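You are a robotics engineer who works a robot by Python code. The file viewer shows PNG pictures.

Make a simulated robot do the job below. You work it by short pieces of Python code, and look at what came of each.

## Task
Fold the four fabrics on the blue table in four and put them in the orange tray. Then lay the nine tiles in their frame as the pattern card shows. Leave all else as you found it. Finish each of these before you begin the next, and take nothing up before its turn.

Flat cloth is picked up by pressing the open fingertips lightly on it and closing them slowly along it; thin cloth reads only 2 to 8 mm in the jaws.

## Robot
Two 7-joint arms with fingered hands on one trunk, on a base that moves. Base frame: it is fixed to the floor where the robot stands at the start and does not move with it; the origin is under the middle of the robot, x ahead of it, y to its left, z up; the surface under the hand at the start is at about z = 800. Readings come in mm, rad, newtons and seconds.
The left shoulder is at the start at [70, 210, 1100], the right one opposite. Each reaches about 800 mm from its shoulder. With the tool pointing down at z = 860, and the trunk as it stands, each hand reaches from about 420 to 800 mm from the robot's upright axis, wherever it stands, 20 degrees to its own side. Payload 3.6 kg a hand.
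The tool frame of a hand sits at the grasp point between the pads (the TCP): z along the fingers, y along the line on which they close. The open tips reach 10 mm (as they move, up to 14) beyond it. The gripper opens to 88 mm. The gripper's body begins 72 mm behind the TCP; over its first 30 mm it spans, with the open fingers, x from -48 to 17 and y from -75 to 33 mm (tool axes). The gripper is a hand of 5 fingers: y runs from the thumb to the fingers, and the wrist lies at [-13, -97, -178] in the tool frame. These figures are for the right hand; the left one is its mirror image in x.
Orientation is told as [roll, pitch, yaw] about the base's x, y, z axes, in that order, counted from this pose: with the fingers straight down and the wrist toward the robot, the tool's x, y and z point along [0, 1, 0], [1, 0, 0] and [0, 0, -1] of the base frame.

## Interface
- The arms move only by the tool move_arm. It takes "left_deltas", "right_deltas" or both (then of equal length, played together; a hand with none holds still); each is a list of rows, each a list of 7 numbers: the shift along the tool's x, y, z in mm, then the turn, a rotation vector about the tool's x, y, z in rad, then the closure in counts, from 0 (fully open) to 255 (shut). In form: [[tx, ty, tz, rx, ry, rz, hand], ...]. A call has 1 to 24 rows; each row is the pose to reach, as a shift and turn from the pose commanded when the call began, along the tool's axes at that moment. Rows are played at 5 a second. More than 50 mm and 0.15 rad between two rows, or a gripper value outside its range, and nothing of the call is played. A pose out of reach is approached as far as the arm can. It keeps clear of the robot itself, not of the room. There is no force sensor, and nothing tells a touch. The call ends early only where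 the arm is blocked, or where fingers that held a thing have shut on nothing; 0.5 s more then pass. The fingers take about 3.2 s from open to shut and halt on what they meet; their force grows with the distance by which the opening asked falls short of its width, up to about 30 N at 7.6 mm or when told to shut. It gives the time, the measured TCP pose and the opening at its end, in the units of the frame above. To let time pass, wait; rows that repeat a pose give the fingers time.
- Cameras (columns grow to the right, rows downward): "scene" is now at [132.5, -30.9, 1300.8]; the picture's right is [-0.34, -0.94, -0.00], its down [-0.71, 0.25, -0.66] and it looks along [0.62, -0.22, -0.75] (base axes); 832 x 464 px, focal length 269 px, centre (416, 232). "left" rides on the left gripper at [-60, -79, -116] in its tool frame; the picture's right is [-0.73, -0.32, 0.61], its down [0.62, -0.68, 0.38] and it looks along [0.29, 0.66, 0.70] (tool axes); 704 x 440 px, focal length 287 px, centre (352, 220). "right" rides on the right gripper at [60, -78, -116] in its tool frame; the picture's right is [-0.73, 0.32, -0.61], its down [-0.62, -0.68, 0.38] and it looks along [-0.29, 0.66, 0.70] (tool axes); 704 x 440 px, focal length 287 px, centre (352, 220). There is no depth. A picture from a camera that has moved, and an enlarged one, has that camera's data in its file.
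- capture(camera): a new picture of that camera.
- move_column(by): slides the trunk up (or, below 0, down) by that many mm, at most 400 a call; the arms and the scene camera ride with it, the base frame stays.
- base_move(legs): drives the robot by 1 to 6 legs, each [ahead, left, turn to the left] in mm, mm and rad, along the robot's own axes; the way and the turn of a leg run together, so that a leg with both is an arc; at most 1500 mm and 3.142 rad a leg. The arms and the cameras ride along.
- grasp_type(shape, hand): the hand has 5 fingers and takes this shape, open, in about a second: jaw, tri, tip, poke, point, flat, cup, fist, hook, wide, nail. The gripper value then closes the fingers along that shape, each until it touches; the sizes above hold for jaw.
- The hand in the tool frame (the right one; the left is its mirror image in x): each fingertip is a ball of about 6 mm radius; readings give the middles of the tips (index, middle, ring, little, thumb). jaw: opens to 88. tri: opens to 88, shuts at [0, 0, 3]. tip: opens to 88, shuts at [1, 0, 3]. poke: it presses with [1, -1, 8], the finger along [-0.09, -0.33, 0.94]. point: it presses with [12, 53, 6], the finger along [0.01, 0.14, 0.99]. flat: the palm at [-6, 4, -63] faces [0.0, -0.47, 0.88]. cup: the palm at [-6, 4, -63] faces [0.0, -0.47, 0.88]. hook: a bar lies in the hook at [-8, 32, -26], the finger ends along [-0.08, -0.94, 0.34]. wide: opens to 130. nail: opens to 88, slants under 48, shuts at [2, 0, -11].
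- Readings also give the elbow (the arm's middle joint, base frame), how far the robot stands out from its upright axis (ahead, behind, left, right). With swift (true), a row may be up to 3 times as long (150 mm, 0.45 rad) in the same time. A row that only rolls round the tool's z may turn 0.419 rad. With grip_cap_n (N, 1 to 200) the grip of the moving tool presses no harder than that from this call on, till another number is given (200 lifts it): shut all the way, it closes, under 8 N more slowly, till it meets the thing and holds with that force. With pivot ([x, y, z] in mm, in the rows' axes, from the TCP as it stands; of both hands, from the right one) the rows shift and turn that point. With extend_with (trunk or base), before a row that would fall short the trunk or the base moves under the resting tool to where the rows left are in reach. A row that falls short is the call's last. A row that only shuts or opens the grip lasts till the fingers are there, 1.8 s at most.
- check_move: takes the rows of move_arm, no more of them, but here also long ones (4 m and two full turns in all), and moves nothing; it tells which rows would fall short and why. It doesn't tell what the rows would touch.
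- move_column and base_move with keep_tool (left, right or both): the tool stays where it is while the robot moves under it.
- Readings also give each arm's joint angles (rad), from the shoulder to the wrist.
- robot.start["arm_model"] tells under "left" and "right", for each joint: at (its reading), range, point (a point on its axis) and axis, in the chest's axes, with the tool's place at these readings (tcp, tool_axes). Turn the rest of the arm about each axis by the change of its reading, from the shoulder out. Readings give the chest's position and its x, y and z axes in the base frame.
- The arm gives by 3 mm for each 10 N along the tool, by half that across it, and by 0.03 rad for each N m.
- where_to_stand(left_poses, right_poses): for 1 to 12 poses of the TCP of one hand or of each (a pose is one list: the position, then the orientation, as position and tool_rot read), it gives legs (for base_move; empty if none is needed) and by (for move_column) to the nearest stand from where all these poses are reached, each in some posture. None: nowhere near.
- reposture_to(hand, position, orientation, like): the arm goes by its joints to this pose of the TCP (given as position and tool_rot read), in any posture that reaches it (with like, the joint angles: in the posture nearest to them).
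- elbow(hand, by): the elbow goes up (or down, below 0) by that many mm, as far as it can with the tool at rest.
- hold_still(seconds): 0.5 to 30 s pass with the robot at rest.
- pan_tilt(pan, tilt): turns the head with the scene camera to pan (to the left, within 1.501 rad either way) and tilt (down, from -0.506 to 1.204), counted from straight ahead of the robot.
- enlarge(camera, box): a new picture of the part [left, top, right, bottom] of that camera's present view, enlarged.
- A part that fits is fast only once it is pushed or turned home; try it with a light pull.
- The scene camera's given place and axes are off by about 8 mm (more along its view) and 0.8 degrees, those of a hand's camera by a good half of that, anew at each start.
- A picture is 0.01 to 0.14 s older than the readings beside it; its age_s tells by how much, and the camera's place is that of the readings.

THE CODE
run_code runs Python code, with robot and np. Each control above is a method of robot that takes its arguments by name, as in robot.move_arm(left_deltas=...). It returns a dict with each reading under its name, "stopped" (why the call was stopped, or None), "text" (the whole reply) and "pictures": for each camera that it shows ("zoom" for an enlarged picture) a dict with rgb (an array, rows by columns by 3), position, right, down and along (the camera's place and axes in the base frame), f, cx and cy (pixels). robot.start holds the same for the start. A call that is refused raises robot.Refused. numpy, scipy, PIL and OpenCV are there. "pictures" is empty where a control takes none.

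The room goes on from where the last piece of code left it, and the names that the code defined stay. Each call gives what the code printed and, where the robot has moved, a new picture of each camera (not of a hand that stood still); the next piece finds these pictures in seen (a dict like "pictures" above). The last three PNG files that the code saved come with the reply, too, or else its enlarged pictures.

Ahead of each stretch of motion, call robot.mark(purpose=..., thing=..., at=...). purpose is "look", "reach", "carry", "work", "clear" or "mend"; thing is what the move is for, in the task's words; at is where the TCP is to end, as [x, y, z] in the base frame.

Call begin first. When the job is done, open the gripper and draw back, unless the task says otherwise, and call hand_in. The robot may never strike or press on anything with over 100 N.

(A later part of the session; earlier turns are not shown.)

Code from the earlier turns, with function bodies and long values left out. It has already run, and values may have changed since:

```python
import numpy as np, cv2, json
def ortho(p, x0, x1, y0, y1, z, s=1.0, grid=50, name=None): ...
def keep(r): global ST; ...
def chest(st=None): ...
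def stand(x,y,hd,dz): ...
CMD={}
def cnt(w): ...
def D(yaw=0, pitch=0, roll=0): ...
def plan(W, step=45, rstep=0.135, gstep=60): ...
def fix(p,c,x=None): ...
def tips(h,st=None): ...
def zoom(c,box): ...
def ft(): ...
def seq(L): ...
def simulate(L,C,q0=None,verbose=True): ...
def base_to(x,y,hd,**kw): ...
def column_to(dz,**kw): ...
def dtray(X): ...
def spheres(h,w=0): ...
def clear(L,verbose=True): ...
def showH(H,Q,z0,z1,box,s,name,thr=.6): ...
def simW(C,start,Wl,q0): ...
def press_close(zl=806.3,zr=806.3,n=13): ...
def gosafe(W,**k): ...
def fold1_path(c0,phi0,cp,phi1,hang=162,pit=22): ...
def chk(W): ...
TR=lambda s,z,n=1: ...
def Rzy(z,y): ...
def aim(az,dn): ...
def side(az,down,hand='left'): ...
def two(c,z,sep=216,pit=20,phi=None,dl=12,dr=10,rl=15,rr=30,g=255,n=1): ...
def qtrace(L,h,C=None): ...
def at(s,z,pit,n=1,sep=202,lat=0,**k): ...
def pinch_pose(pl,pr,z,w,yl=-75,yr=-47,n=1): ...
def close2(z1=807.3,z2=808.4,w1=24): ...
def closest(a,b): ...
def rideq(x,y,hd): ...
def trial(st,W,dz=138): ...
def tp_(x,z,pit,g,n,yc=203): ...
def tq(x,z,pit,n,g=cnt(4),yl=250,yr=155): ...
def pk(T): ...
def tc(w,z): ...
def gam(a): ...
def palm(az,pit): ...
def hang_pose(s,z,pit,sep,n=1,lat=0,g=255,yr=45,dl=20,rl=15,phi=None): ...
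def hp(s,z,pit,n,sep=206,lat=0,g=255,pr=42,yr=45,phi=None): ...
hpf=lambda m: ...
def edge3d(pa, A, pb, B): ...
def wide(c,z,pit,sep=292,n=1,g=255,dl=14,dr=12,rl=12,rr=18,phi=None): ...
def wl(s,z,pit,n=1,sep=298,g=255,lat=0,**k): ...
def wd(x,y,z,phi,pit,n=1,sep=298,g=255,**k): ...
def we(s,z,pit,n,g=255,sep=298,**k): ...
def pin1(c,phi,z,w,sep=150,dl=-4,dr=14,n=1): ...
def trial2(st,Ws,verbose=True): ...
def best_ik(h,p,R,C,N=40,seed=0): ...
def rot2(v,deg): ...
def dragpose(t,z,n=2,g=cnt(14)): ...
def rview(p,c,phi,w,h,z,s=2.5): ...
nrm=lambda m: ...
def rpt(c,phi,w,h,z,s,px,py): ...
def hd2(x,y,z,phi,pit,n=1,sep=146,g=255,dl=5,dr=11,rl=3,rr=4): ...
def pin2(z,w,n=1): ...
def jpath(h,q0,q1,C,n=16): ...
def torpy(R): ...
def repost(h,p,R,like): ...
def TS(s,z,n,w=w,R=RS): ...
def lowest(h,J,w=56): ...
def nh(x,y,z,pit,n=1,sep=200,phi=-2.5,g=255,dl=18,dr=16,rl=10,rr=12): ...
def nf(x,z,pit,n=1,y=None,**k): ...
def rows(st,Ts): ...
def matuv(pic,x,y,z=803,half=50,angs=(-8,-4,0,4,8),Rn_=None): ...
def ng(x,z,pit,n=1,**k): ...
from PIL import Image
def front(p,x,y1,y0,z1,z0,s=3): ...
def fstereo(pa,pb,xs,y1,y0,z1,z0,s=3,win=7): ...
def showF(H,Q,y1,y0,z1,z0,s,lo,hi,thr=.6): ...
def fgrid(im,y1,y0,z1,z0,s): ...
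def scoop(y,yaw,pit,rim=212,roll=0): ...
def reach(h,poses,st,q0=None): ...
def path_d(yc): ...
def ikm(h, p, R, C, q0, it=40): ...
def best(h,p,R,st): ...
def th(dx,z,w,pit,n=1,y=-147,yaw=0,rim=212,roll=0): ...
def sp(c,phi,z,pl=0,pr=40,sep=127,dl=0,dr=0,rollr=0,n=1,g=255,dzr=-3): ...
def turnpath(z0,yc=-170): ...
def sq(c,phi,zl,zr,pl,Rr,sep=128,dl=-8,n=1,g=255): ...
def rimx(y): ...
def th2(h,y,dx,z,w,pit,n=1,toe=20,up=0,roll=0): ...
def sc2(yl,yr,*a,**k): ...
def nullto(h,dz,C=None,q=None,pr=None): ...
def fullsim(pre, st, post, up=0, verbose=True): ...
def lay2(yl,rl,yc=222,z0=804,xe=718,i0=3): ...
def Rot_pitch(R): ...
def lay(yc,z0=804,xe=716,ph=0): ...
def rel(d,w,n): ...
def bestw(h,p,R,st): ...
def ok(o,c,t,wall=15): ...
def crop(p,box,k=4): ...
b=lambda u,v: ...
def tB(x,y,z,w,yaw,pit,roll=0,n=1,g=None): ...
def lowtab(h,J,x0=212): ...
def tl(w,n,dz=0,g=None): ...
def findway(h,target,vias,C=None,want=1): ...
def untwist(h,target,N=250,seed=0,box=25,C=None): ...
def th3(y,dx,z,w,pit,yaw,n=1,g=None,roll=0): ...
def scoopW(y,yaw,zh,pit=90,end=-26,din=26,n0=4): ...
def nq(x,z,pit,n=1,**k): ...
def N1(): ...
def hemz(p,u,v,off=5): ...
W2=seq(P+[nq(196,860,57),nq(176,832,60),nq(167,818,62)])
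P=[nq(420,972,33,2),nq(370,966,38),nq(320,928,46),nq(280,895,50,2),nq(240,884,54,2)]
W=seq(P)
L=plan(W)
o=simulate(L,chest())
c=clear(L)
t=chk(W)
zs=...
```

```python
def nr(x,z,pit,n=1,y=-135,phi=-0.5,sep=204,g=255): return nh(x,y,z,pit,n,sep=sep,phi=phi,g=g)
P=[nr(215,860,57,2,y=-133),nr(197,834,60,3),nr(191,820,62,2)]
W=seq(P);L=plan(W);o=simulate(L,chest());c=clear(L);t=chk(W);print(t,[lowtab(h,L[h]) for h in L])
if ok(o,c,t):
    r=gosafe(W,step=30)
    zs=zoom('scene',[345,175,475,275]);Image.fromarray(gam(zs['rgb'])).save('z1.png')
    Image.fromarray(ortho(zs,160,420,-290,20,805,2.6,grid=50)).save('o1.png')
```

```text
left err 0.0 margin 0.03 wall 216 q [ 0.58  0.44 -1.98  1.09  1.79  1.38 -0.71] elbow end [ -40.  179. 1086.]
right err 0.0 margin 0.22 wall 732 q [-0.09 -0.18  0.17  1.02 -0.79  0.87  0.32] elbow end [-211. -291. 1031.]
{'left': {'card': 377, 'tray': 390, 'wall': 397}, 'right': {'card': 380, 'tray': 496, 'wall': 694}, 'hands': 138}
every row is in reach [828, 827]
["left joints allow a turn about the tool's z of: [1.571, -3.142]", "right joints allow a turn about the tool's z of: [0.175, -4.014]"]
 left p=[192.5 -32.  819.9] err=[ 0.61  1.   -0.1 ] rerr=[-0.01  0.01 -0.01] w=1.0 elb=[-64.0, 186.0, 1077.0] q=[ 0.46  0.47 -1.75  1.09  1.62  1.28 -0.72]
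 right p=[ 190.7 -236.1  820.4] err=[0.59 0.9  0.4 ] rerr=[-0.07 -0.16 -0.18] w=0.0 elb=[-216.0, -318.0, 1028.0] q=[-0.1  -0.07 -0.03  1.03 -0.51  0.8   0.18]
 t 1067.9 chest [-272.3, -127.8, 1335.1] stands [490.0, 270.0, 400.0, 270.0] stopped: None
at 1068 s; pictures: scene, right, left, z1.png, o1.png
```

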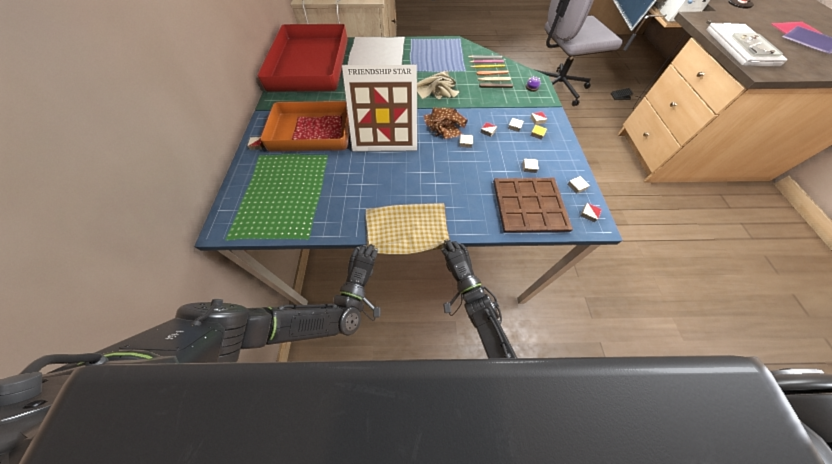

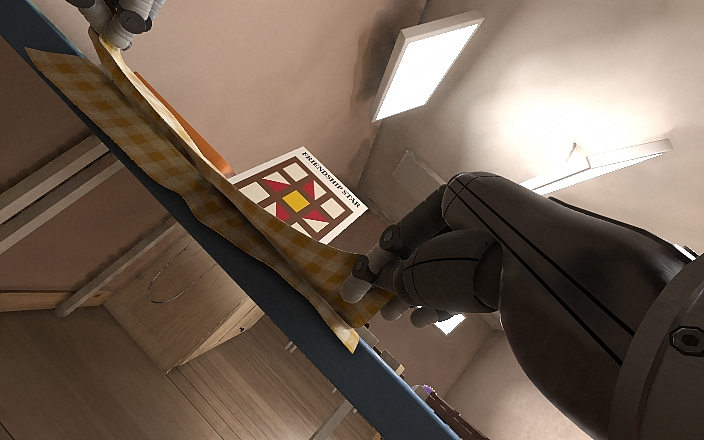

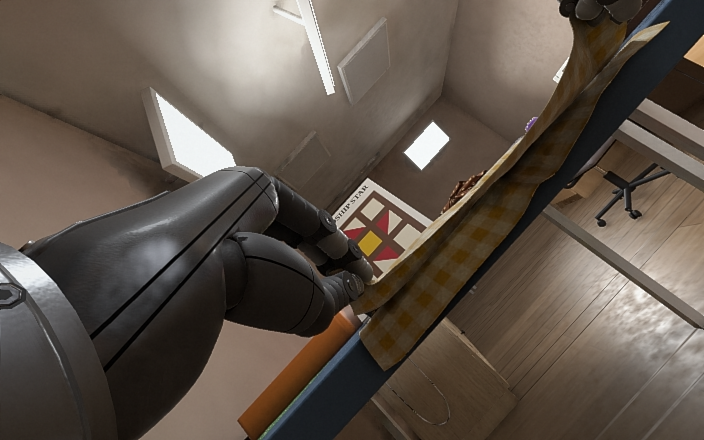

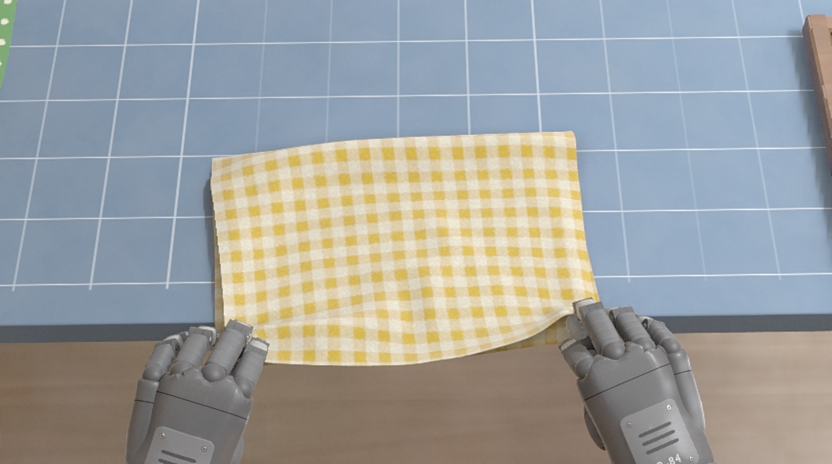

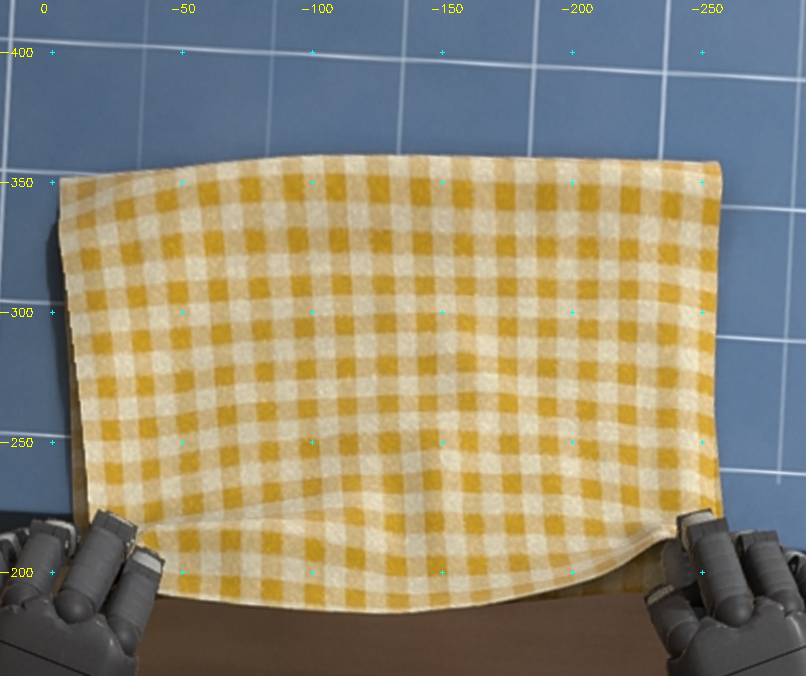

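```python
robot.mark(purpose='clear',thing='yellow fabric',at=[135,-32,830])
W=seq([rel([2,0,10],36,7),rel([-28,0,8],44,3),rel([-58,0,8],50,2)]);t=chk(W);print(t)
if 'every row' in t:
    r=gosafe(W);ft()
    zs=zoom('scene',[345,175,475,275]);Image.fromarray(ortho(zs,160,420,-290,20,805,2.6,grid=50)).save('o1.png')
```

```text
every row is in reach
["left joints allow a turn about the tool's z of: [1.396, -3.142]", "right joints allow a turn about the tool's z of: [0.349, -1.571]"]
 left p=[134.6 -31.5 828.4] err=[0.71 1.5  0.4 ] rerr=[-0.01  0.12 -0.01] w=51.0 elb=[-127.0, 213.0, 1066.0] q=[ 0.21  0.56 -1.45  1.28  1.38  1.2  -0.83]
 right p=[ 132.1 -236.1  827.9] err=[-0.01  0.9  -0.1 ] rerr=[ 0.04 -0.21 -0.21] w=49.0 elb=[-275.0, -328.0, 1033.0] q=[-0.29 -0.03 -0.1   1.23 -0.42  0.77  0.14]
 t 1070.9 chest [-273.2, -127.8, 1335.0] stands [440.0, 270.0, 420.0, 270.0] stopped: None
left [[-4.4, 29.8, 2.9], [10.2, 30.6, 3.9], [22.5, 31.1, -0.1], [36.3, 33.1, -10.0], [0.2, -32.3, 3.0]] z [851.1 854.  858.8 868.1 799.8]
right [[5.3, 30.8, 3.6], [-9.0, 30.6, 2.8], [-24.4, 31.0, -0.6], [-36.1, 33.5, -10.6], [0.4, -30.1, 1.4]] z [851.4 853.7 858.  867.  801.6]
at 1071 s; pictures: scene, right, left, o1.png
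```

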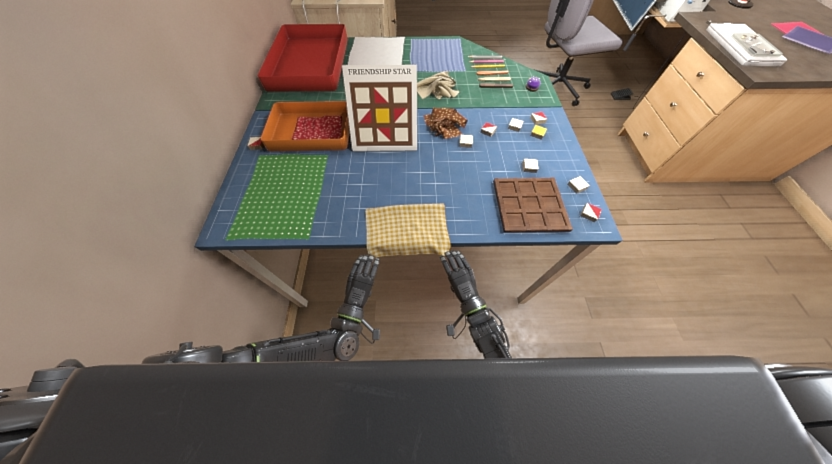

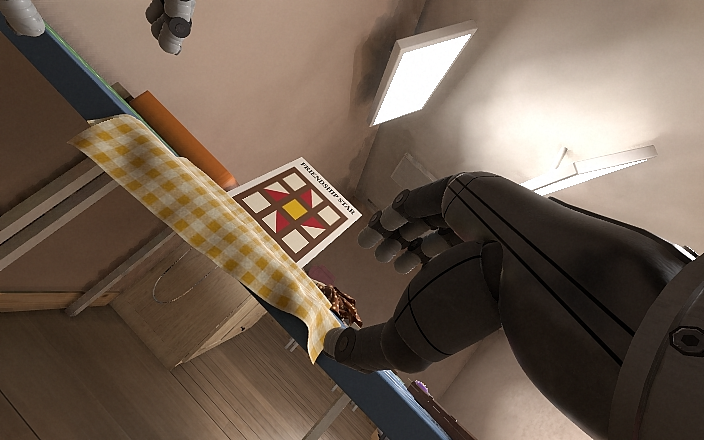

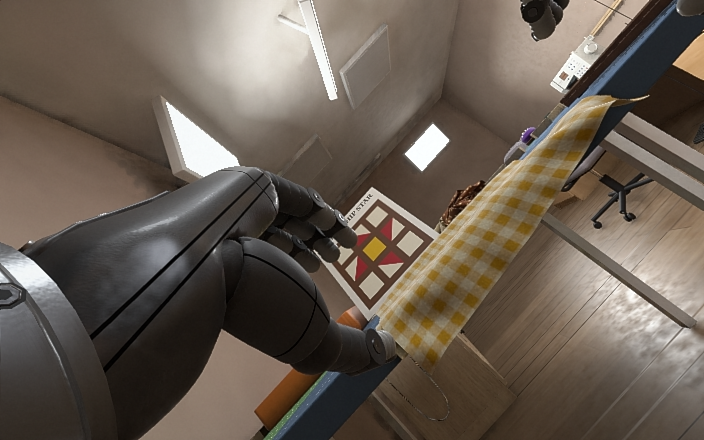

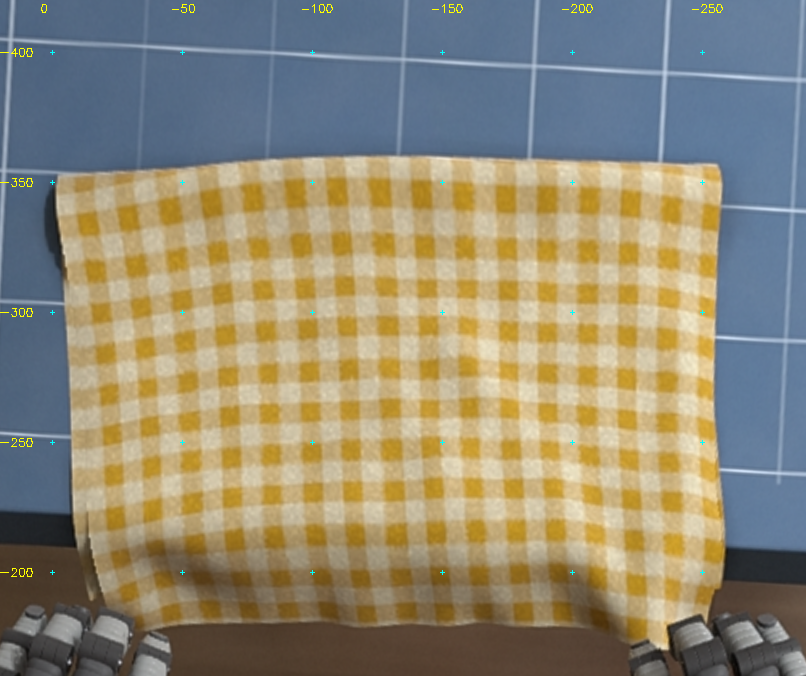

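```python
pL=fix(robot.capture(camera='left')['pictures']['left'],'left');pR=fix(robot.capture(camera='right')['pictures']['right'],'right')
B=(10,-280,830,740)
Image.fromarray(np.vstack([fgrid(gam(front(p,198,*B)),*B,3) for p in (pL,pR)])).save('o1.png')
def local(pose_,st):
    # pose wanted at stand st -> same arm posture at the present stand
    C0=chest();C=stand(st[0],st[1],np.radians(st[2]),st[3]);return (C0[1]@(C[1].T@(np.array(pose_[0],float)-C[0]))+C0[0],C0[1]@C[1].T@pose_[1],*pose_[2:])
st=(-232,-75,-3,60)
TL_=local(((338,-126,862),D(-88,0.3,-4),cnt(54)),st);TR_=local(th3(-123,-45,738,76,86,0),st)
for v in [(-35,40,-6),(-45,30,-20),(-20,35,-10),(-60,40,-4)]:
    W={'left':[((190,-40,930),D(*v),cnt(54)),((260,-120,1000),D(-68,10,-4),cnt(54)),TL_],'right':[((125,-225,860),D(10,70,6),cnt(60)),((125,-195,910),D(3,80,2),cnt(70)),TR_]}
    L=plan(W);print(v,len(L['left']));o=simulate(L,chest());c=clear(L)
```

```text
(-35, 40, -6) 14
left err 0.0 margin 0.03 wall 134 q [ 1.68  0.14 -2.29  1.07  2.82 -0.71 -1.22] elbow end [ 114.   87. 1349.]
right err 0.0 margin 0.05 wall 625 q [-0.37 -0.35 -0.06  1.3  -0.31  1.17 -0.11] elbow end [-286. -228. 1057.]
{'left': {'card': 361, 'tray': 408, 'wall': 350}, 'right': {'card': 460, 'tray': 563, 'wall': 596}, 'hands': 132}
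(-45, 30, -20) 15
left err 0.0 margin 0.03 wall 133 q [ 1.77  0.04 -2.53  1.07  0.08  0.69  1.7 ] elbow end [ 111.   61. 1372.]
right err 0.0 margin 0.05 wall 625 q [-0.37 -0.35 -0.06  1.3  -0.31  1.17 -0.11] elbow end [-286. -228. 1057.]
{'left': {'card': 361, 'tray': 405, 'wall': 313}, 'right': {'card': 459, 'tray': 563, 'wall': 596}, 'hands': 130}
(-20, 35, -10) 14
left err 0.0 margin 0.03 wall 141 q [ 1.68  0.14 -2.29  1.07  2.82 -0.71 -1.22] elbow end [ 114.   87. 1349.]
right err 0.0 margin 0.05 wall 625 q [-0.37 -0.35 -0.06  1.3  -0.31  1.17 -0.11] elbow end [-286. -228. 1057.]
{'left': {'card': 361, 'tray': 405, 'wall': 381}, 'right': {'card': 460, 'tray': 563, 'wall': 596}, 'hands': 133}
(-60, 40, -4) 15
left err 0.0 margin 0.03 wall 137 q [ 1.77  0.04 -2.53  1.07  0.08  0.69  1.7 ] elbow end [ 111.   61. 1372.]
right err 0.0 margin 0.05 wall 625 q [-0.37 -0.35 -0.06  1.3  -0.31  1.17 -0.11] elbow end [-286. -228. 1057.]
{'left': {'card': 361, 'tray': 411, 'wall': 306}, 'right': {'card': 459, 'tray': 563, 'wall': 596}, 'hands': 129}
at 1071 s; pictures: o1.png
```

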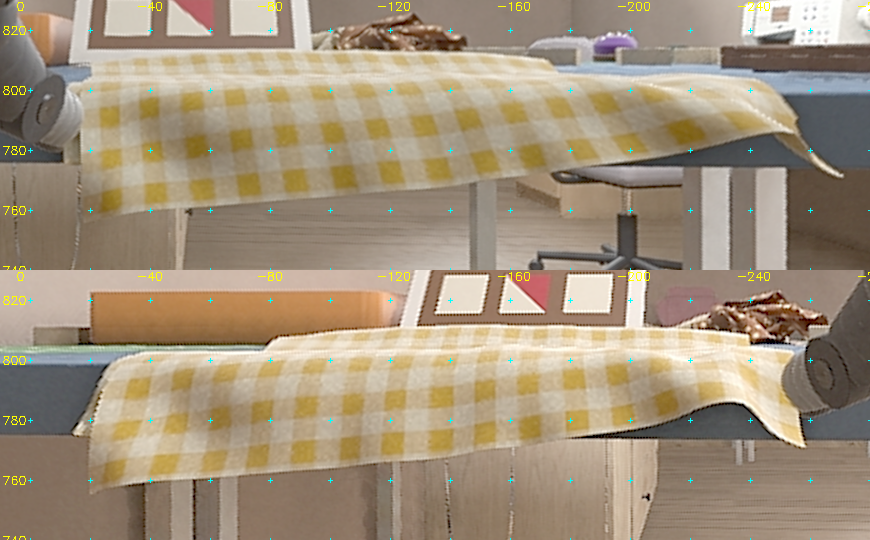

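```python
ql,el=nullto('left',-32);print(ql.round(2),el.round())
W={'left':[((190,-30,920),D(-35,40,-6),cnt(54)),((260,-120,1000),D(-65,12,-4),cnt(54)),TL_],'right':[((125,-225,860),D(10,70,6),cnt(60)),((125,-195,910),D(3,80,2),cnt(70)),TR_]}
L=plan(W);o=simulate(L,chest(),{'left':ql});c=clear(L)
```

```text
[-0.33  0.08 -0.22  1.27 -0.08  0.73 -0.13] [-264.  100. 1035.]
left err 0.0 margin 0.03 wall 147 q [ 1.77  0.04 -2.54  1.07  0.08  0.69  1.7 ] elbow end [ 111.   61. 1372.]
right err 0.0 margin 0.05 wall 625 q [-0.37 -0.35 -0.06  1.3  -0.31  1.17 -0.11] elbow end [-286. -228. 1057.]
{'left': {'card': 361, 'tray': 404, 'wall': 340}, 'right': {'card': 460, 'tray': 563, 'wall': 596}, 'hands': 133}
at 1071 s; pictures: none, as the robot has not moved
```

```python
for q0n,q0 in (('now',None),('tucked',{'left':ql})):
  for v in [((170,0,980),D(-20,40,-6)),((170,-10,1000),D(-25,35,-6)),((170,-10,960),D(-15,20,-4)),((190,-30,1020),D(-30,40,-6))]:
    Wl={'left':[(*v,cnt(54)),((240,-110,1050),D(-60,12,-4),cnt(54)),TL_]}
    o=simulate(plan(Wl),chest(),q0,verbose=False)['left'];print(q0n,v[0],len(plan(Wl)['left']),round(o['err']),round(o['margin'],2),o['q'].round(1),round(o['wall']))
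```

```text
now (170, 0, 980) 15 0 0.03 [ 1.7  0.2 -2.3  1.1  2.8 -0.7 -1.2] 107
now (170, -10, 1000) 14 0 0.03 [ 1.7  0.2 -2.3  1.1  2.8 -0.7 -1.2] 99
now (170, -10, 960) 16 6 0.03 [ 1.6  0.2 -2.2  1.1  2.7 -0.7 -1.2] 129
now (190, -30, 1020) 15 0 0.03 [ 1.7  0.2 -2.3  1.1  2.8 -0.7 -1.2] 105
tucked (170, 0, 980) 15 0 0.17 [ 1.1  0.2 -1.1  1.1  1.5 -1.2 -0.8] 162
tucked (170, -10, 1000) 14 0 0.17 [ 1.1  0.2 -1.   1.1  1.5 -1.2 -0.8] 159
tucked (170, -10, 960) 16 0 0.03 [ 1.   0.1 -0.8  1.1  1.2 -1.4 -0.8] 250
tucked (190, -30, 1020) 15 0 0.24 [ 1.1  0.2 -1.2  1.1  1.6 -1.2 -0.8] 148
at 1071 s; pictures: none, as the robot has not moved
```

```python
robot.mark(purpose='reach',thing='yellow fabric, middle of its loose edges and of its fold',at=[200,-123,806])
r=keep(robot.elbow(hand='left',by=-32));print(r['left_joint angles'])
W={'left':[((185,-28,1010),D(-30,40,-6),cnt(54)),((240,-110,1050),D(-60,12,-4),cnt(54)),TL_],'right':[((125,-215,880),D(8,74,4),cnt(62)),((125,-190,925),D(3,82,2),cnt(70)),TR_]}
L=plan(W);o=simulate(L,chest());c=clear(L);t=chk(W);print(t)
if ok(o,c,t) and o['left']['margin']>.1:
    r=gosafe(W)
    column_to(60)
    base_to(*st[:3])
    print(tips('right').round(),tips('left').round())
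```

```text
[-0.26, 0.26, -0.499, 1.272, 0.405, 0.77, -0.417]
left err 0.0 margin 0.03 wall 214 q [ 0.97  0.12 -0.8   1.06  1.24 -1.38 -0.85] elbow end [  71.   83. 1179.]
right err 0.0 margin 0.05 wall 625 q [-0.36 -0.35 -0.06  1.3  -0.31  1.17 -0.11] elbow end [-286. -229. 1057.]
{'left': {'card': 361, 'tray': 437, 'wall': 351}, 'right': {'card': 461, 'tray': 563, 'wall': 596}, 'hands': 136}
every row is in reach
at 1073 s; pictures: scene
```

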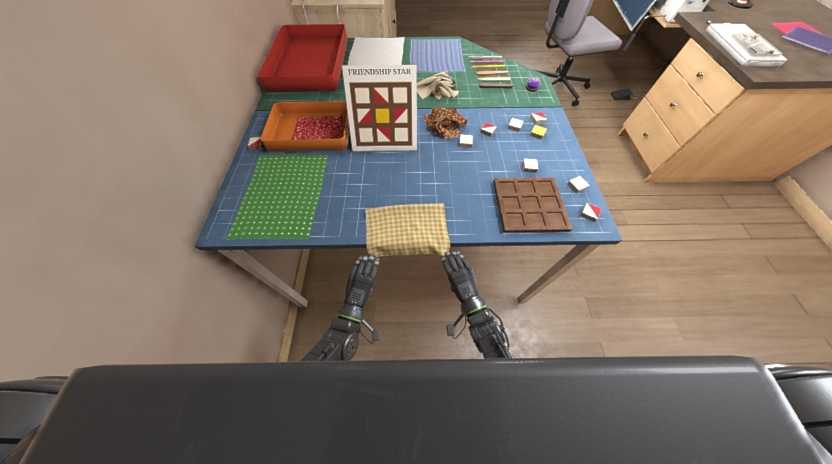

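```python
r=gosafe(W)
if r:
    column_to(60)
    base_to(*st[:3])
    print(tips('right').round(),tips('left').round())
    zr=zoom('right',[100,120,520,440]);Image.fromarray(gam(zr['rgb'])).save('z1.png')
```

```text
["left joints allow a turn about the tool's z of: [0.349, -2.618]", "right joints allow a turn about the tool's z of: [0.175, -4.538]"]
 left p=[ 290.7 -177.  1036.8] err=[0.68 1.56 0.3 ] rerr=[-0.19  0.04  0.02] w=56.0 elb=[80.0, 101.0, 1194.0] q=[ 1.04  0.2  -0.97  1.09  1.4  -1.29 -0.82]
 right p=[ 122.4 -174.6  956.8] err=[0.06 1.   0.04] rerr=[-0.17 -0.   -0.09] w=75.1 elb=[-279.0, -299.0, 1037.0] q=[-0.3  -0.09 -0.43  1.31  0.18  1.16 -0.43]
 t 1076.4 chest [-271.9, -127.5, 1335.0] stands [630.0, 270.0, 330.0, 270.0] stopped: None
chest [-272.2, -128.2, 1160.6] None
base [-239.8, -76.4, -0.056] stands [630.0, 270.0, 330.0, 270.0] None
[[ 165. -117.  826.]
 [ 166. -132.  826.]
 [ 162. -146.  826.]
 [ 148. -158.  828.]
 [ 159. -123.  738.]] [[ 324. -158.  858.]
 [ 339. -158.  858.]
 [ 352. -157.  860.]
 [ 365. -158.  869.]
 [ 326.  -91.  859.]]
at 1081 s; pictures: scene, right, left, z1.png
```

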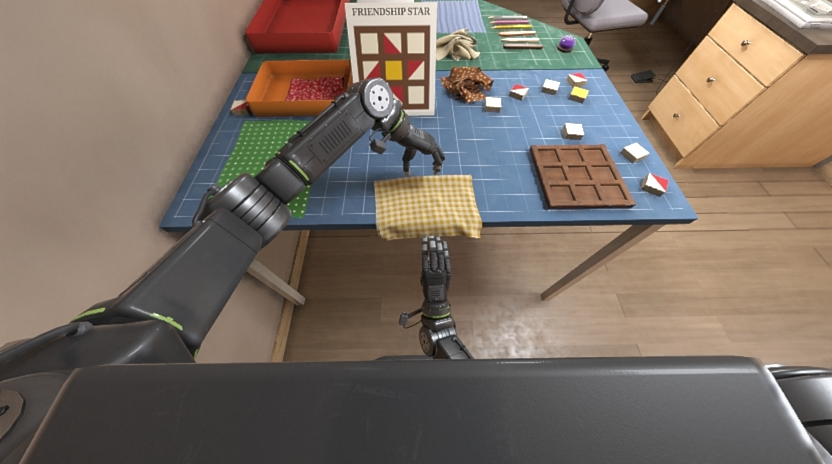

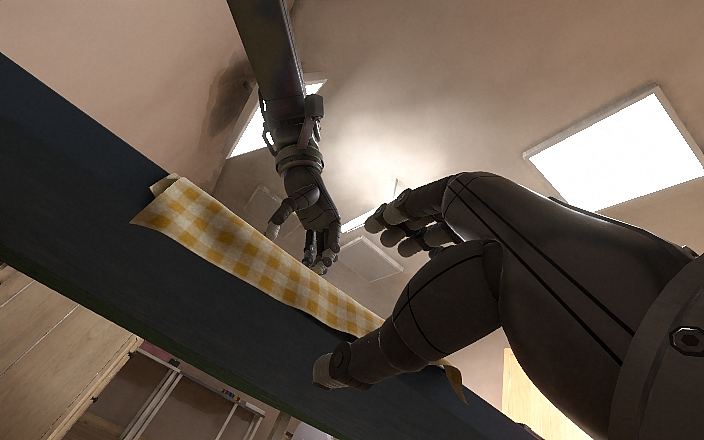

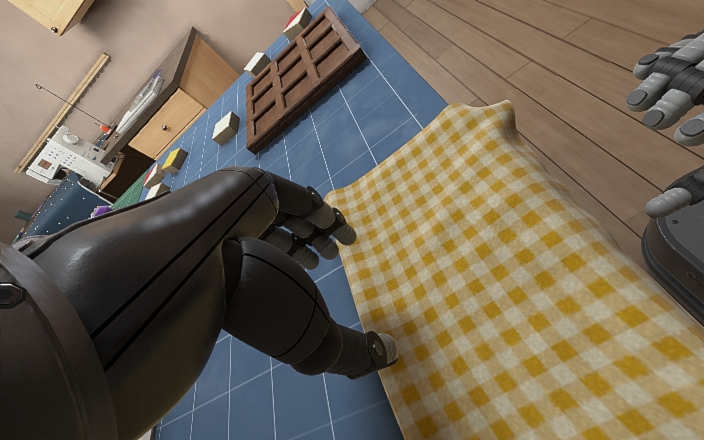

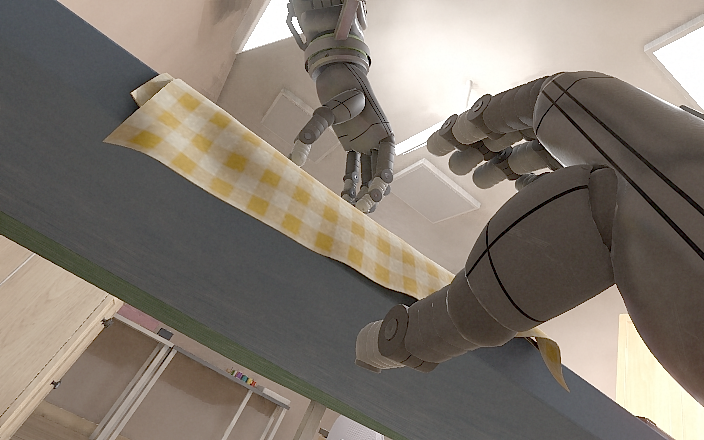

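```python
y=-123
def scoopS(y,yaw,end=-11,pit=82,z0=742):
    return [th3(y,-22,z0,74,pit+2,yaw,2),th3(y,10,z0,74,pit+2,yaw,3),th3(y,8,755,66,pit,yaw,2),th3(y,3,764,58,pit,yaw,2),th3(y,-7,768,54,pit,yaw,2),th3(y,-9,780,44,pit,yaw,2),th3(y,end,794,34,pit-2,yaw,3)]
RL=D(-90,0.3,-4)
WR=scoopS(y,0)
W={'right':WR,'left':[((334,-127,852),D(-89,.3,-4),cnt(52),2),((342,-131,836),RL,cnt(50),3)]+[(None,None,None)]*5}
t=chk(W);print(t)
if 'every row' in t:
    r=gosafe(W);print(tips('right').round())
    zr=zoom('right',[250,230,450,390]);Image.fromarray(gam(zr['rgb'])).save('z1.png')
```

```text
every row is in reach
["left joints allow a turn about the tool's z of: [0.349, -2.618]", "right joints allow a turn about the tool's z of: [0.349, -2.967]"]
 right p=[ 205.7 -122.4  817. ] err=[ 0.35  0.6  -0.17] rerr=[-0.22 -0.04  0.23] w=34.7 elb=[-225.0, -272.0, 856.0] q=[-0.23  0.   -0.55  1.51  0.47  0.89 -0.65]
 left p=[ 342.3 -130.9  835.5] err=[ 0.3  0.1 -0.5] rerr=[ 0.19 -0.01  0.11] w=53.0 elb=[125.0, 133.0, 1034.0] q=[ 1.1   0.14 -1.1   0.88  1.53 -1.21 -0.97]
 t 1084.4 chest [-234.4, -75.2, 1160.3] stands [650.0, 270.0, 310.0, 270.0] stopped: None
[[ 213. -117.  839.]
 [ 213. -132.  839.]
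 [ 210. -145.  839.]
 [ 199. -159.  843.]
 [ 204. -122.  794.]]
at 1085 s; pictures: scene, right, left, z1.png
```

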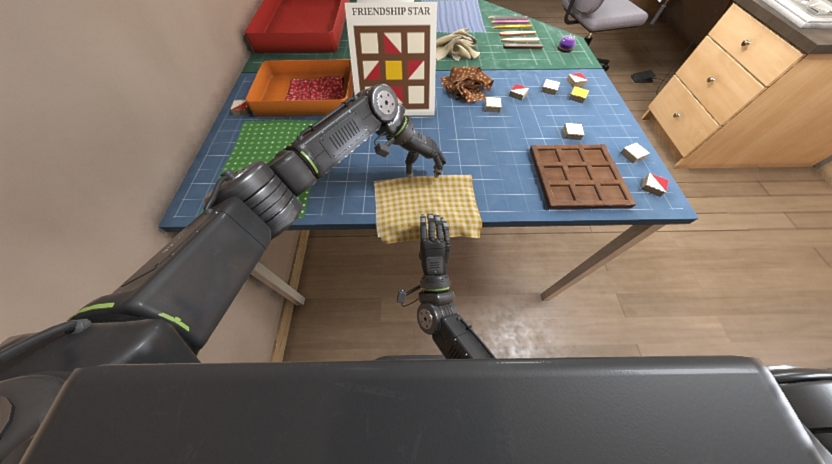

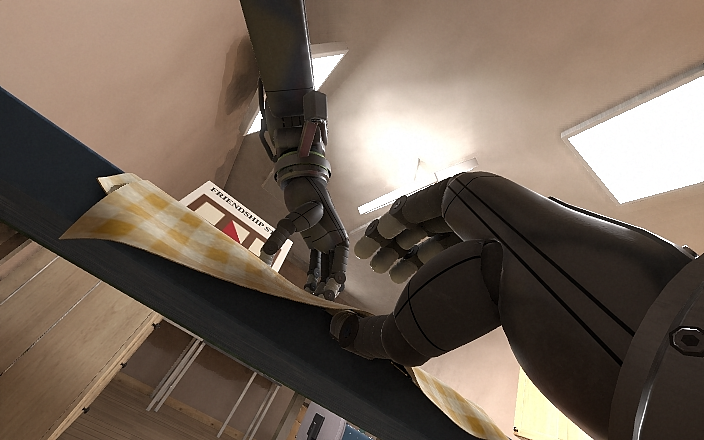

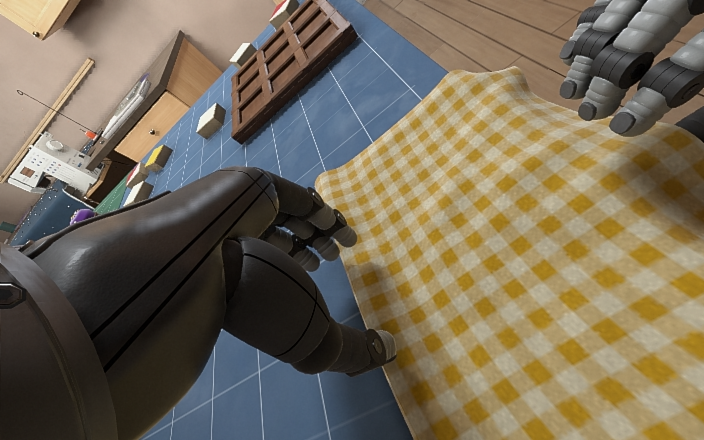

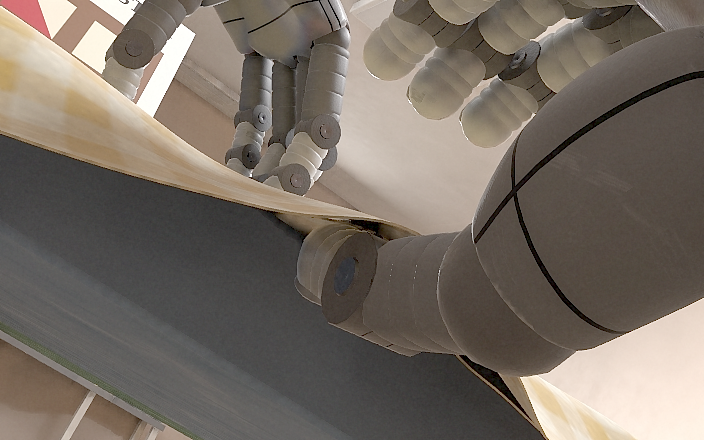

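```python
W={'right':[th3(y,-12,800,18,76,0,3),th3(y,-13,804,0,74,0,3,255)],'left':[((342,-131,818),RL,cnt(50),3),((342,-131,808),RL,cnt(50),3)]}
r=gosafe(W,quiet=True);ft()
r=gosafe({'left':[((342,-131,808.2),RL,cnt(22),6)]},quiet=True);ft()
z=zoom('left',[260,160,520,400]);Image.fromarray(gam(z['rgb'])).save('z1.png')
z2=zoom('scene',[365,150,495,245]);Image.fromarray(z2['rgb']).save('z2.png')
zr=zoom('right',[250,230,450,390]);Image.fromarray(gam(zr['rgb'])).save('z3.png')
```

```text
["left joints allow a turn about the tool's z of: [0.175, -2.618]", "right joints allow a turn about the tool's z of: [0.349, -2.793]"]
left [[-5.5, 20.8, 2.9], [8.9, 21.4, 2.3], [23.4, 17.5, -0.7], [35.3, 19.0, -9.9], [-0.9, -17.8, 2.0]] z [808.1 807.8 809.7 818.1 808.4]
right [[5.4, 3.5, 4.5], [-8.8, 2.4, 3.9], [-22.9, -1.1, 0.0], [-36.4, 1.3, -10.1], [0.5, -8.6, 3.2]] z [812.7 811.8 809.5 814.5 801.5]
["left joints allow a turn about the tool's z of: [0.175, -2.618]"]
left [[-4.6, 11.8, 2.1], [9.0, 13.2, 2.5], [22.8, 11.8, -0.5], [36.9, 13.0, -10.3], [-1.7, -2.0, -1.0]] z [807.9 806.6 808.6 817.4 810.7]
right [[6.1, 2.2, 3.2], [-8.4, 0.2, 4.7], [-22.7, -1.8, 0.0], [-36.4, -0.6, -10.1], [0.9, -4.0, 3.7]] z [812.  809.7 809.  812.9 805.9]
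at 1090 s; pictures: scene, right, left, z1.png, z2.png, z3.png
```

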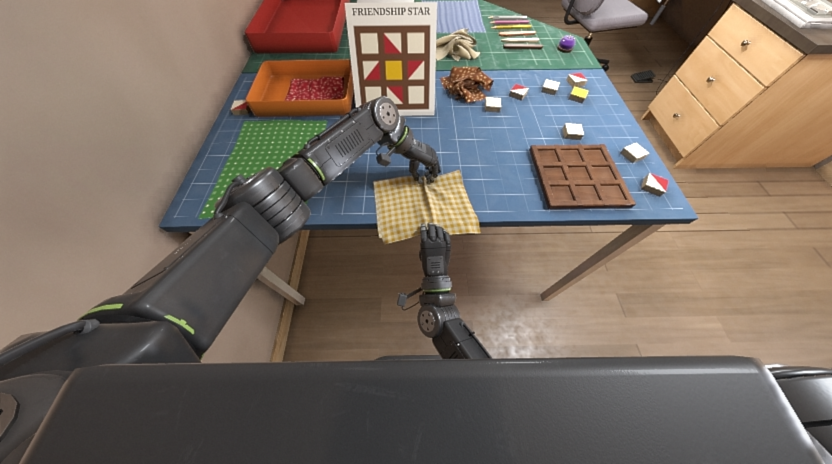

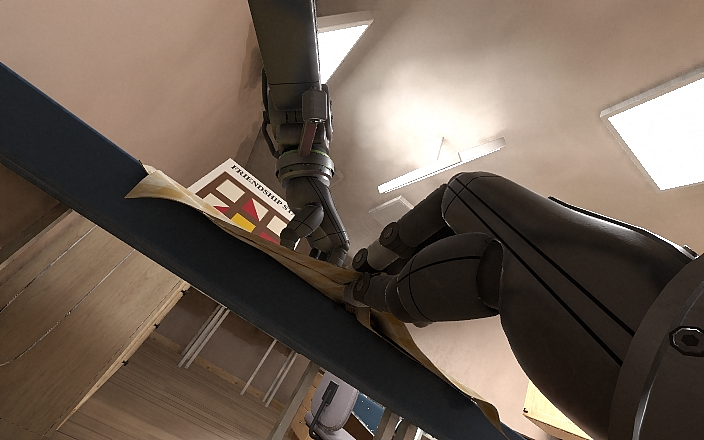

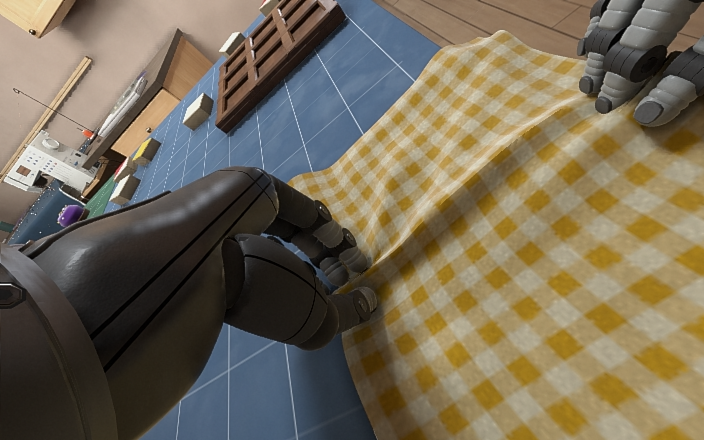

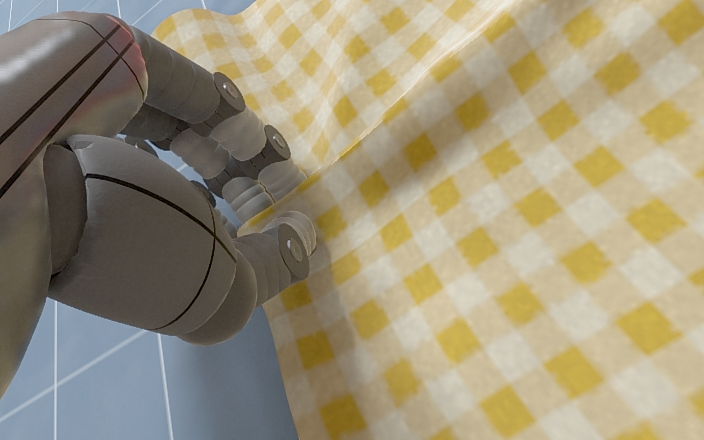

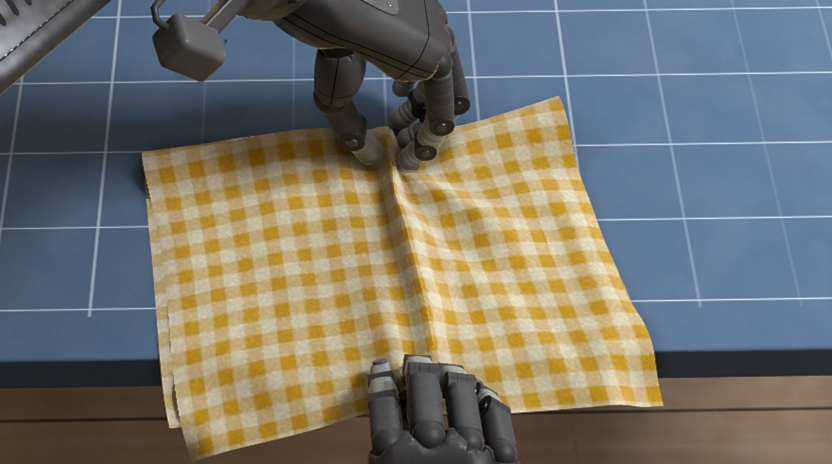

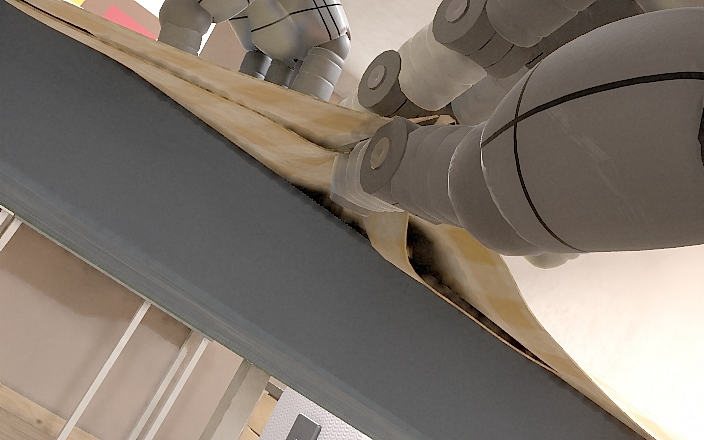

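```python
robot.mark(purpose='work',thing='yellow fabric: second fold',at=[340,-131,868])
r=gosafe({'left':[((342,-131,809),RL,255,3),(None,None,255,1)]},quiet=True);ft()
pr=CMD['right'][0];print(pr)
W={'left':[((341,-131,830),RL,255,3),((339,-131,868),RL,255,3)],'right':[((pr[0]+1,y,828),D(-1,72),255,3),((pr[0]+3,y,864),D(-2,64),255,3)]}
print(chk(W))
r=gosafe(W);ft()
z=zoom('right',[150,150,500,440]);Image.fromarray(gam(z['rgb'])).save('z1.png')
z2=zoom('scene',[350,120,500,245]);Image.fromarray(z2['rgb']).save('z2.png')
```

```text
["left joints allow a turn about the tool's z of: [0.175, -2.618]"]
left [[-4.9, 10.3, 2.8], [9.3, 8.1, 1.9], [23.0, 4.4, 0.7], [36.4, 6.0, -9.7], [-1.4, -1.7, -0.6]] z [808.6 808.5 808.8 818.2 811.7]
right [[6.1, 2.2, 3.2], [-8.4, 0.2, 4.7], [-22.7, -1.8, 0.0], [-36.4, -0.6, -10.1], [0.9, -4.0, 3.7]] z [811.9 809.6 808.9 812.9 805.8]
[ 201.08 -123.    810.59]
every row is in reach
["left joints allow a turn about the tool's z of: [0.349, -2.618]", "right joints allow a turn about the tool's z of: [0.873, -1.571]"]
 left p=[ 338.7 -131.2  868.3] err=[-0.3 -0.2  0.3] rerr=[ 0.19 -0.01  0.11] w=3.4 elb=[132.0, 148.0, 1051.0] q=[ 1.17  0.19 -1.16  0.98  1.6  -1.22 -0.88]
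 right p=[ 204.7 -123.1  863.5] err=[ 0.62 -0.1  -0.5 ] rerr=[-0.29 -0.08  0.18] w=0.0 elb=[-212.0, -330.0, 857.0] q=[-0.17  0.21 -0.8   1.93  1.4   0.8  -1.5 ]
 t 1095.1 chest [-234.3, -75.4, 1160.7] stands [650.0, 270.0, 320.0, 320.0] stopped: None
left [[-4.9, 10.3, 2.8], [9.4, 7.3, 2.2], [23.2, 4.0, 0.5], [34.9, 4.6, -9.7], [-1.4, -1.7, -0.6]] z [865.9 865.5 866.2 875.5 869. ]
right [[6.1, 2.2, 3.2], [-8.4, 0.2, 4.7], [-22.7, -1.8, 0.0], [-36.4, -0.6, -10.1], [0.9, -4.0, 3.7]] z [864.1 861.6 861.8 867.3 858.3]
at 1095 s; pictures: scene, right, left, z1.png, z2.png
```

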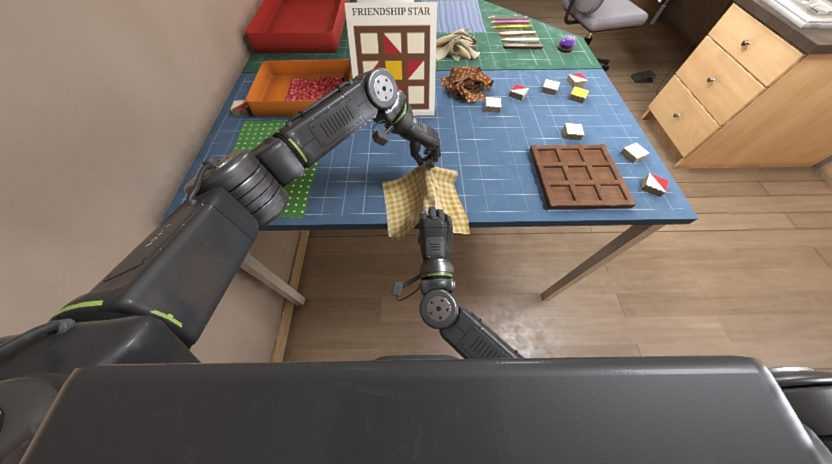

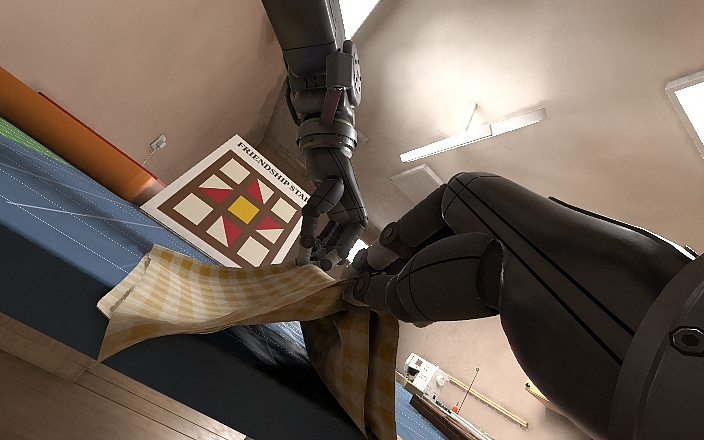

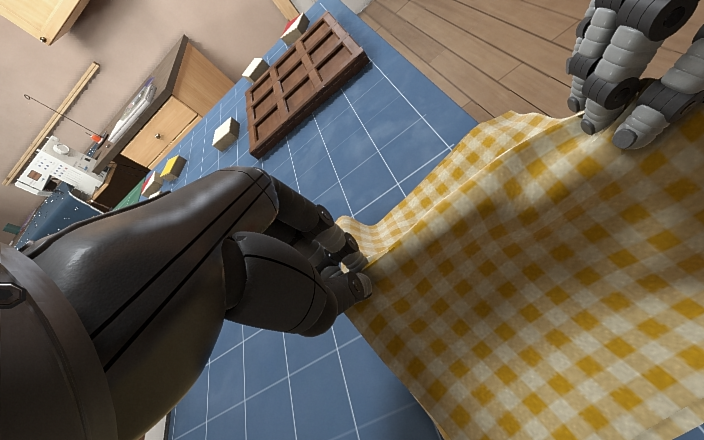

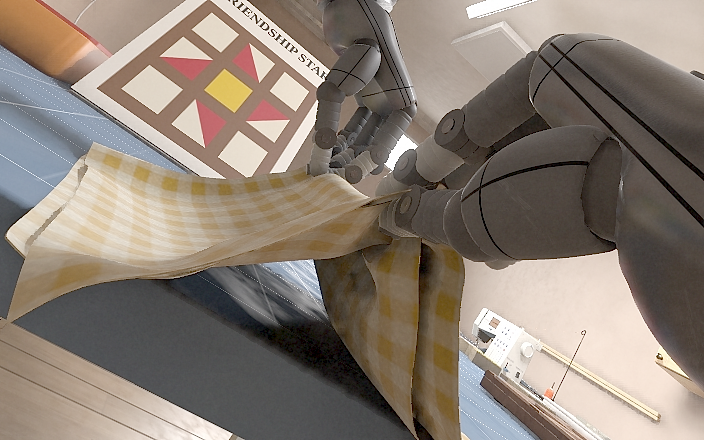

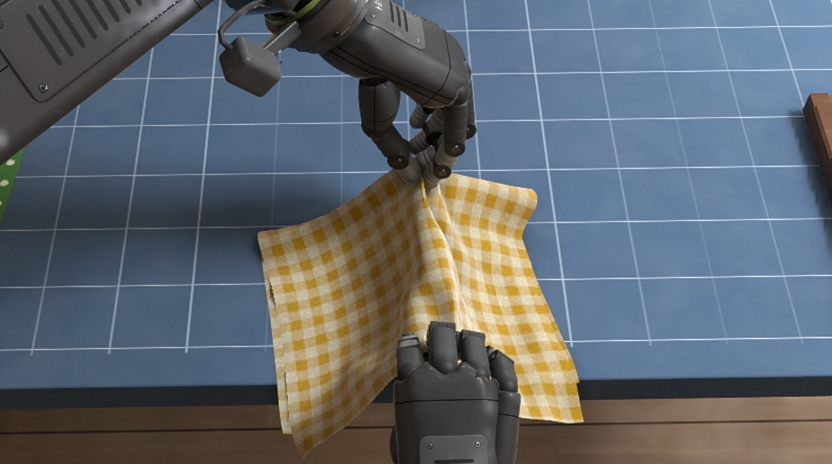

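```python
column_to(150)
def Sturn(yc,sep,c0,xl=78,xr=64,zl=822):
    xl_=rimx(yc+sep/2)+xl;xr_=rimx(yc-sep/2)+xr;ph=np.degrees(np.arctan2(xr_-xl_,sep));Rf=D(5,-15,48)
    return [sp((c0[0]-30,c0[1]-6),-72,955,pr=50,dl=0,dr=-2,sep=sep),sp((195,(yc+c0[1])/2),-45,945,pr=42,dl=-2,dr=-4,sep=sep),
      sq((158,yc),-12,925,922,0,D(50,25,22),sep=sep,dl=-6),sq((145,yc),-4,880,882,0,D(22,12,44),sep=sep),sq((160,yc),-3,850,856,0,D(10,5,50),sep=sep),
      sq((220,yc),-5,834,842,-10,Rf,sep=sep,n=3),sq(((xl_+xr_)/2,yc),ph,zl,834,-22,Rf,sep=sep,n=5)]
cc=(CMD['left'][0]+CMD['right'][0])/2
P=Sturn(-150,134,cc);W=seq(P);L=plan(W);o=simulate(L,chest());c=clear(L);t=chk(W);print(t,[lowtab(h,L[h]) for h in L])
if ok(o,c,t):
    robot.mark(purpose='work',thing='yellow fabric: second fold',at=[295,-84,822])
    r=gosafe(W,step=32);ft()
    z2=zoom('scene',[380,180,520,280]);Image.fromarray(z2['rgb']).save('z2.png')
```

```text
chest [-233.9, -75.4, 1250.5] None
left err 0.0 margin 0.03 wall 164 q [ 1.25  0.26 -1.84  1.21  1.2  -0.93  0.93] elbow end [ 134.  168. 1147.]
right err 0.0 margin 0.03 wall 595 q [ 1.25  0.73 -2.06  1.39  2.83 -0.21 -0.29] elbow end [  43. -484. 1161.]
{'left': {'card': 269, 'tray': 303, 'wall': 442}, 'right': {'card': 302, 'tray': 441, 'wall': 561}, 'hands': 101}
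every row is in reach [808, 806]
["left joints allow a turn about the tool's z of: [1.222, 0.0]", "right joints allow a turn about the tool's z of: [0.698, -2.618]"]
["left joints allow a turn about the tool's z of: [1.222, -1.222]", "right joints allow a turn about the tool's z of: [0.524, -1.222]"]
 left p=[295.7 -83.9 822.1] err=[ 0.53 -0.12  0.1 ] rerr=[-0.15 -0.09  0.25] w=1.6 elb=[124.0, 176.0, 1129.0] q=[ 1.17  0.29 -1.7   1.24  1.09 -1.    0.9 ]
 right p=[ 274.6 -215.8  834.9] err=[-0.16  0.42  0.9 ] rerr=[-0.07  0.   -0.47] w=0.0 elb=[29.0, -493.0, 1147.0] q=[ 1.17  0.76 -1.92  1.42  2.43 -0.24  0.03]
 t 1104.2 chest [-233.0, -76.3, 1249.1] stands [600.0, 270.0, 340.0, 480.0] stopped: None
left [[-5.3, 10.2, 3.9], [9.9, 4.5, 1.5], [22.6, 3.3, 0.1], [35.6, 3.8, -9.9], [-2.3, -0.5, -0.1]] z [815.1 818.4 819.3 827.4 822.5]
right [[6.2, 2.7, 4.3], [-10.0, 0.4, 4.3], [-22.7, -1.8, 0.0], [-36.4, -0.6, -10.1], [0.1, -1.9, 2.8]] z [835.9 824.8 819.  815.4 833.6]
at 1104 s; pictures: scene, right, left, z2.png
```

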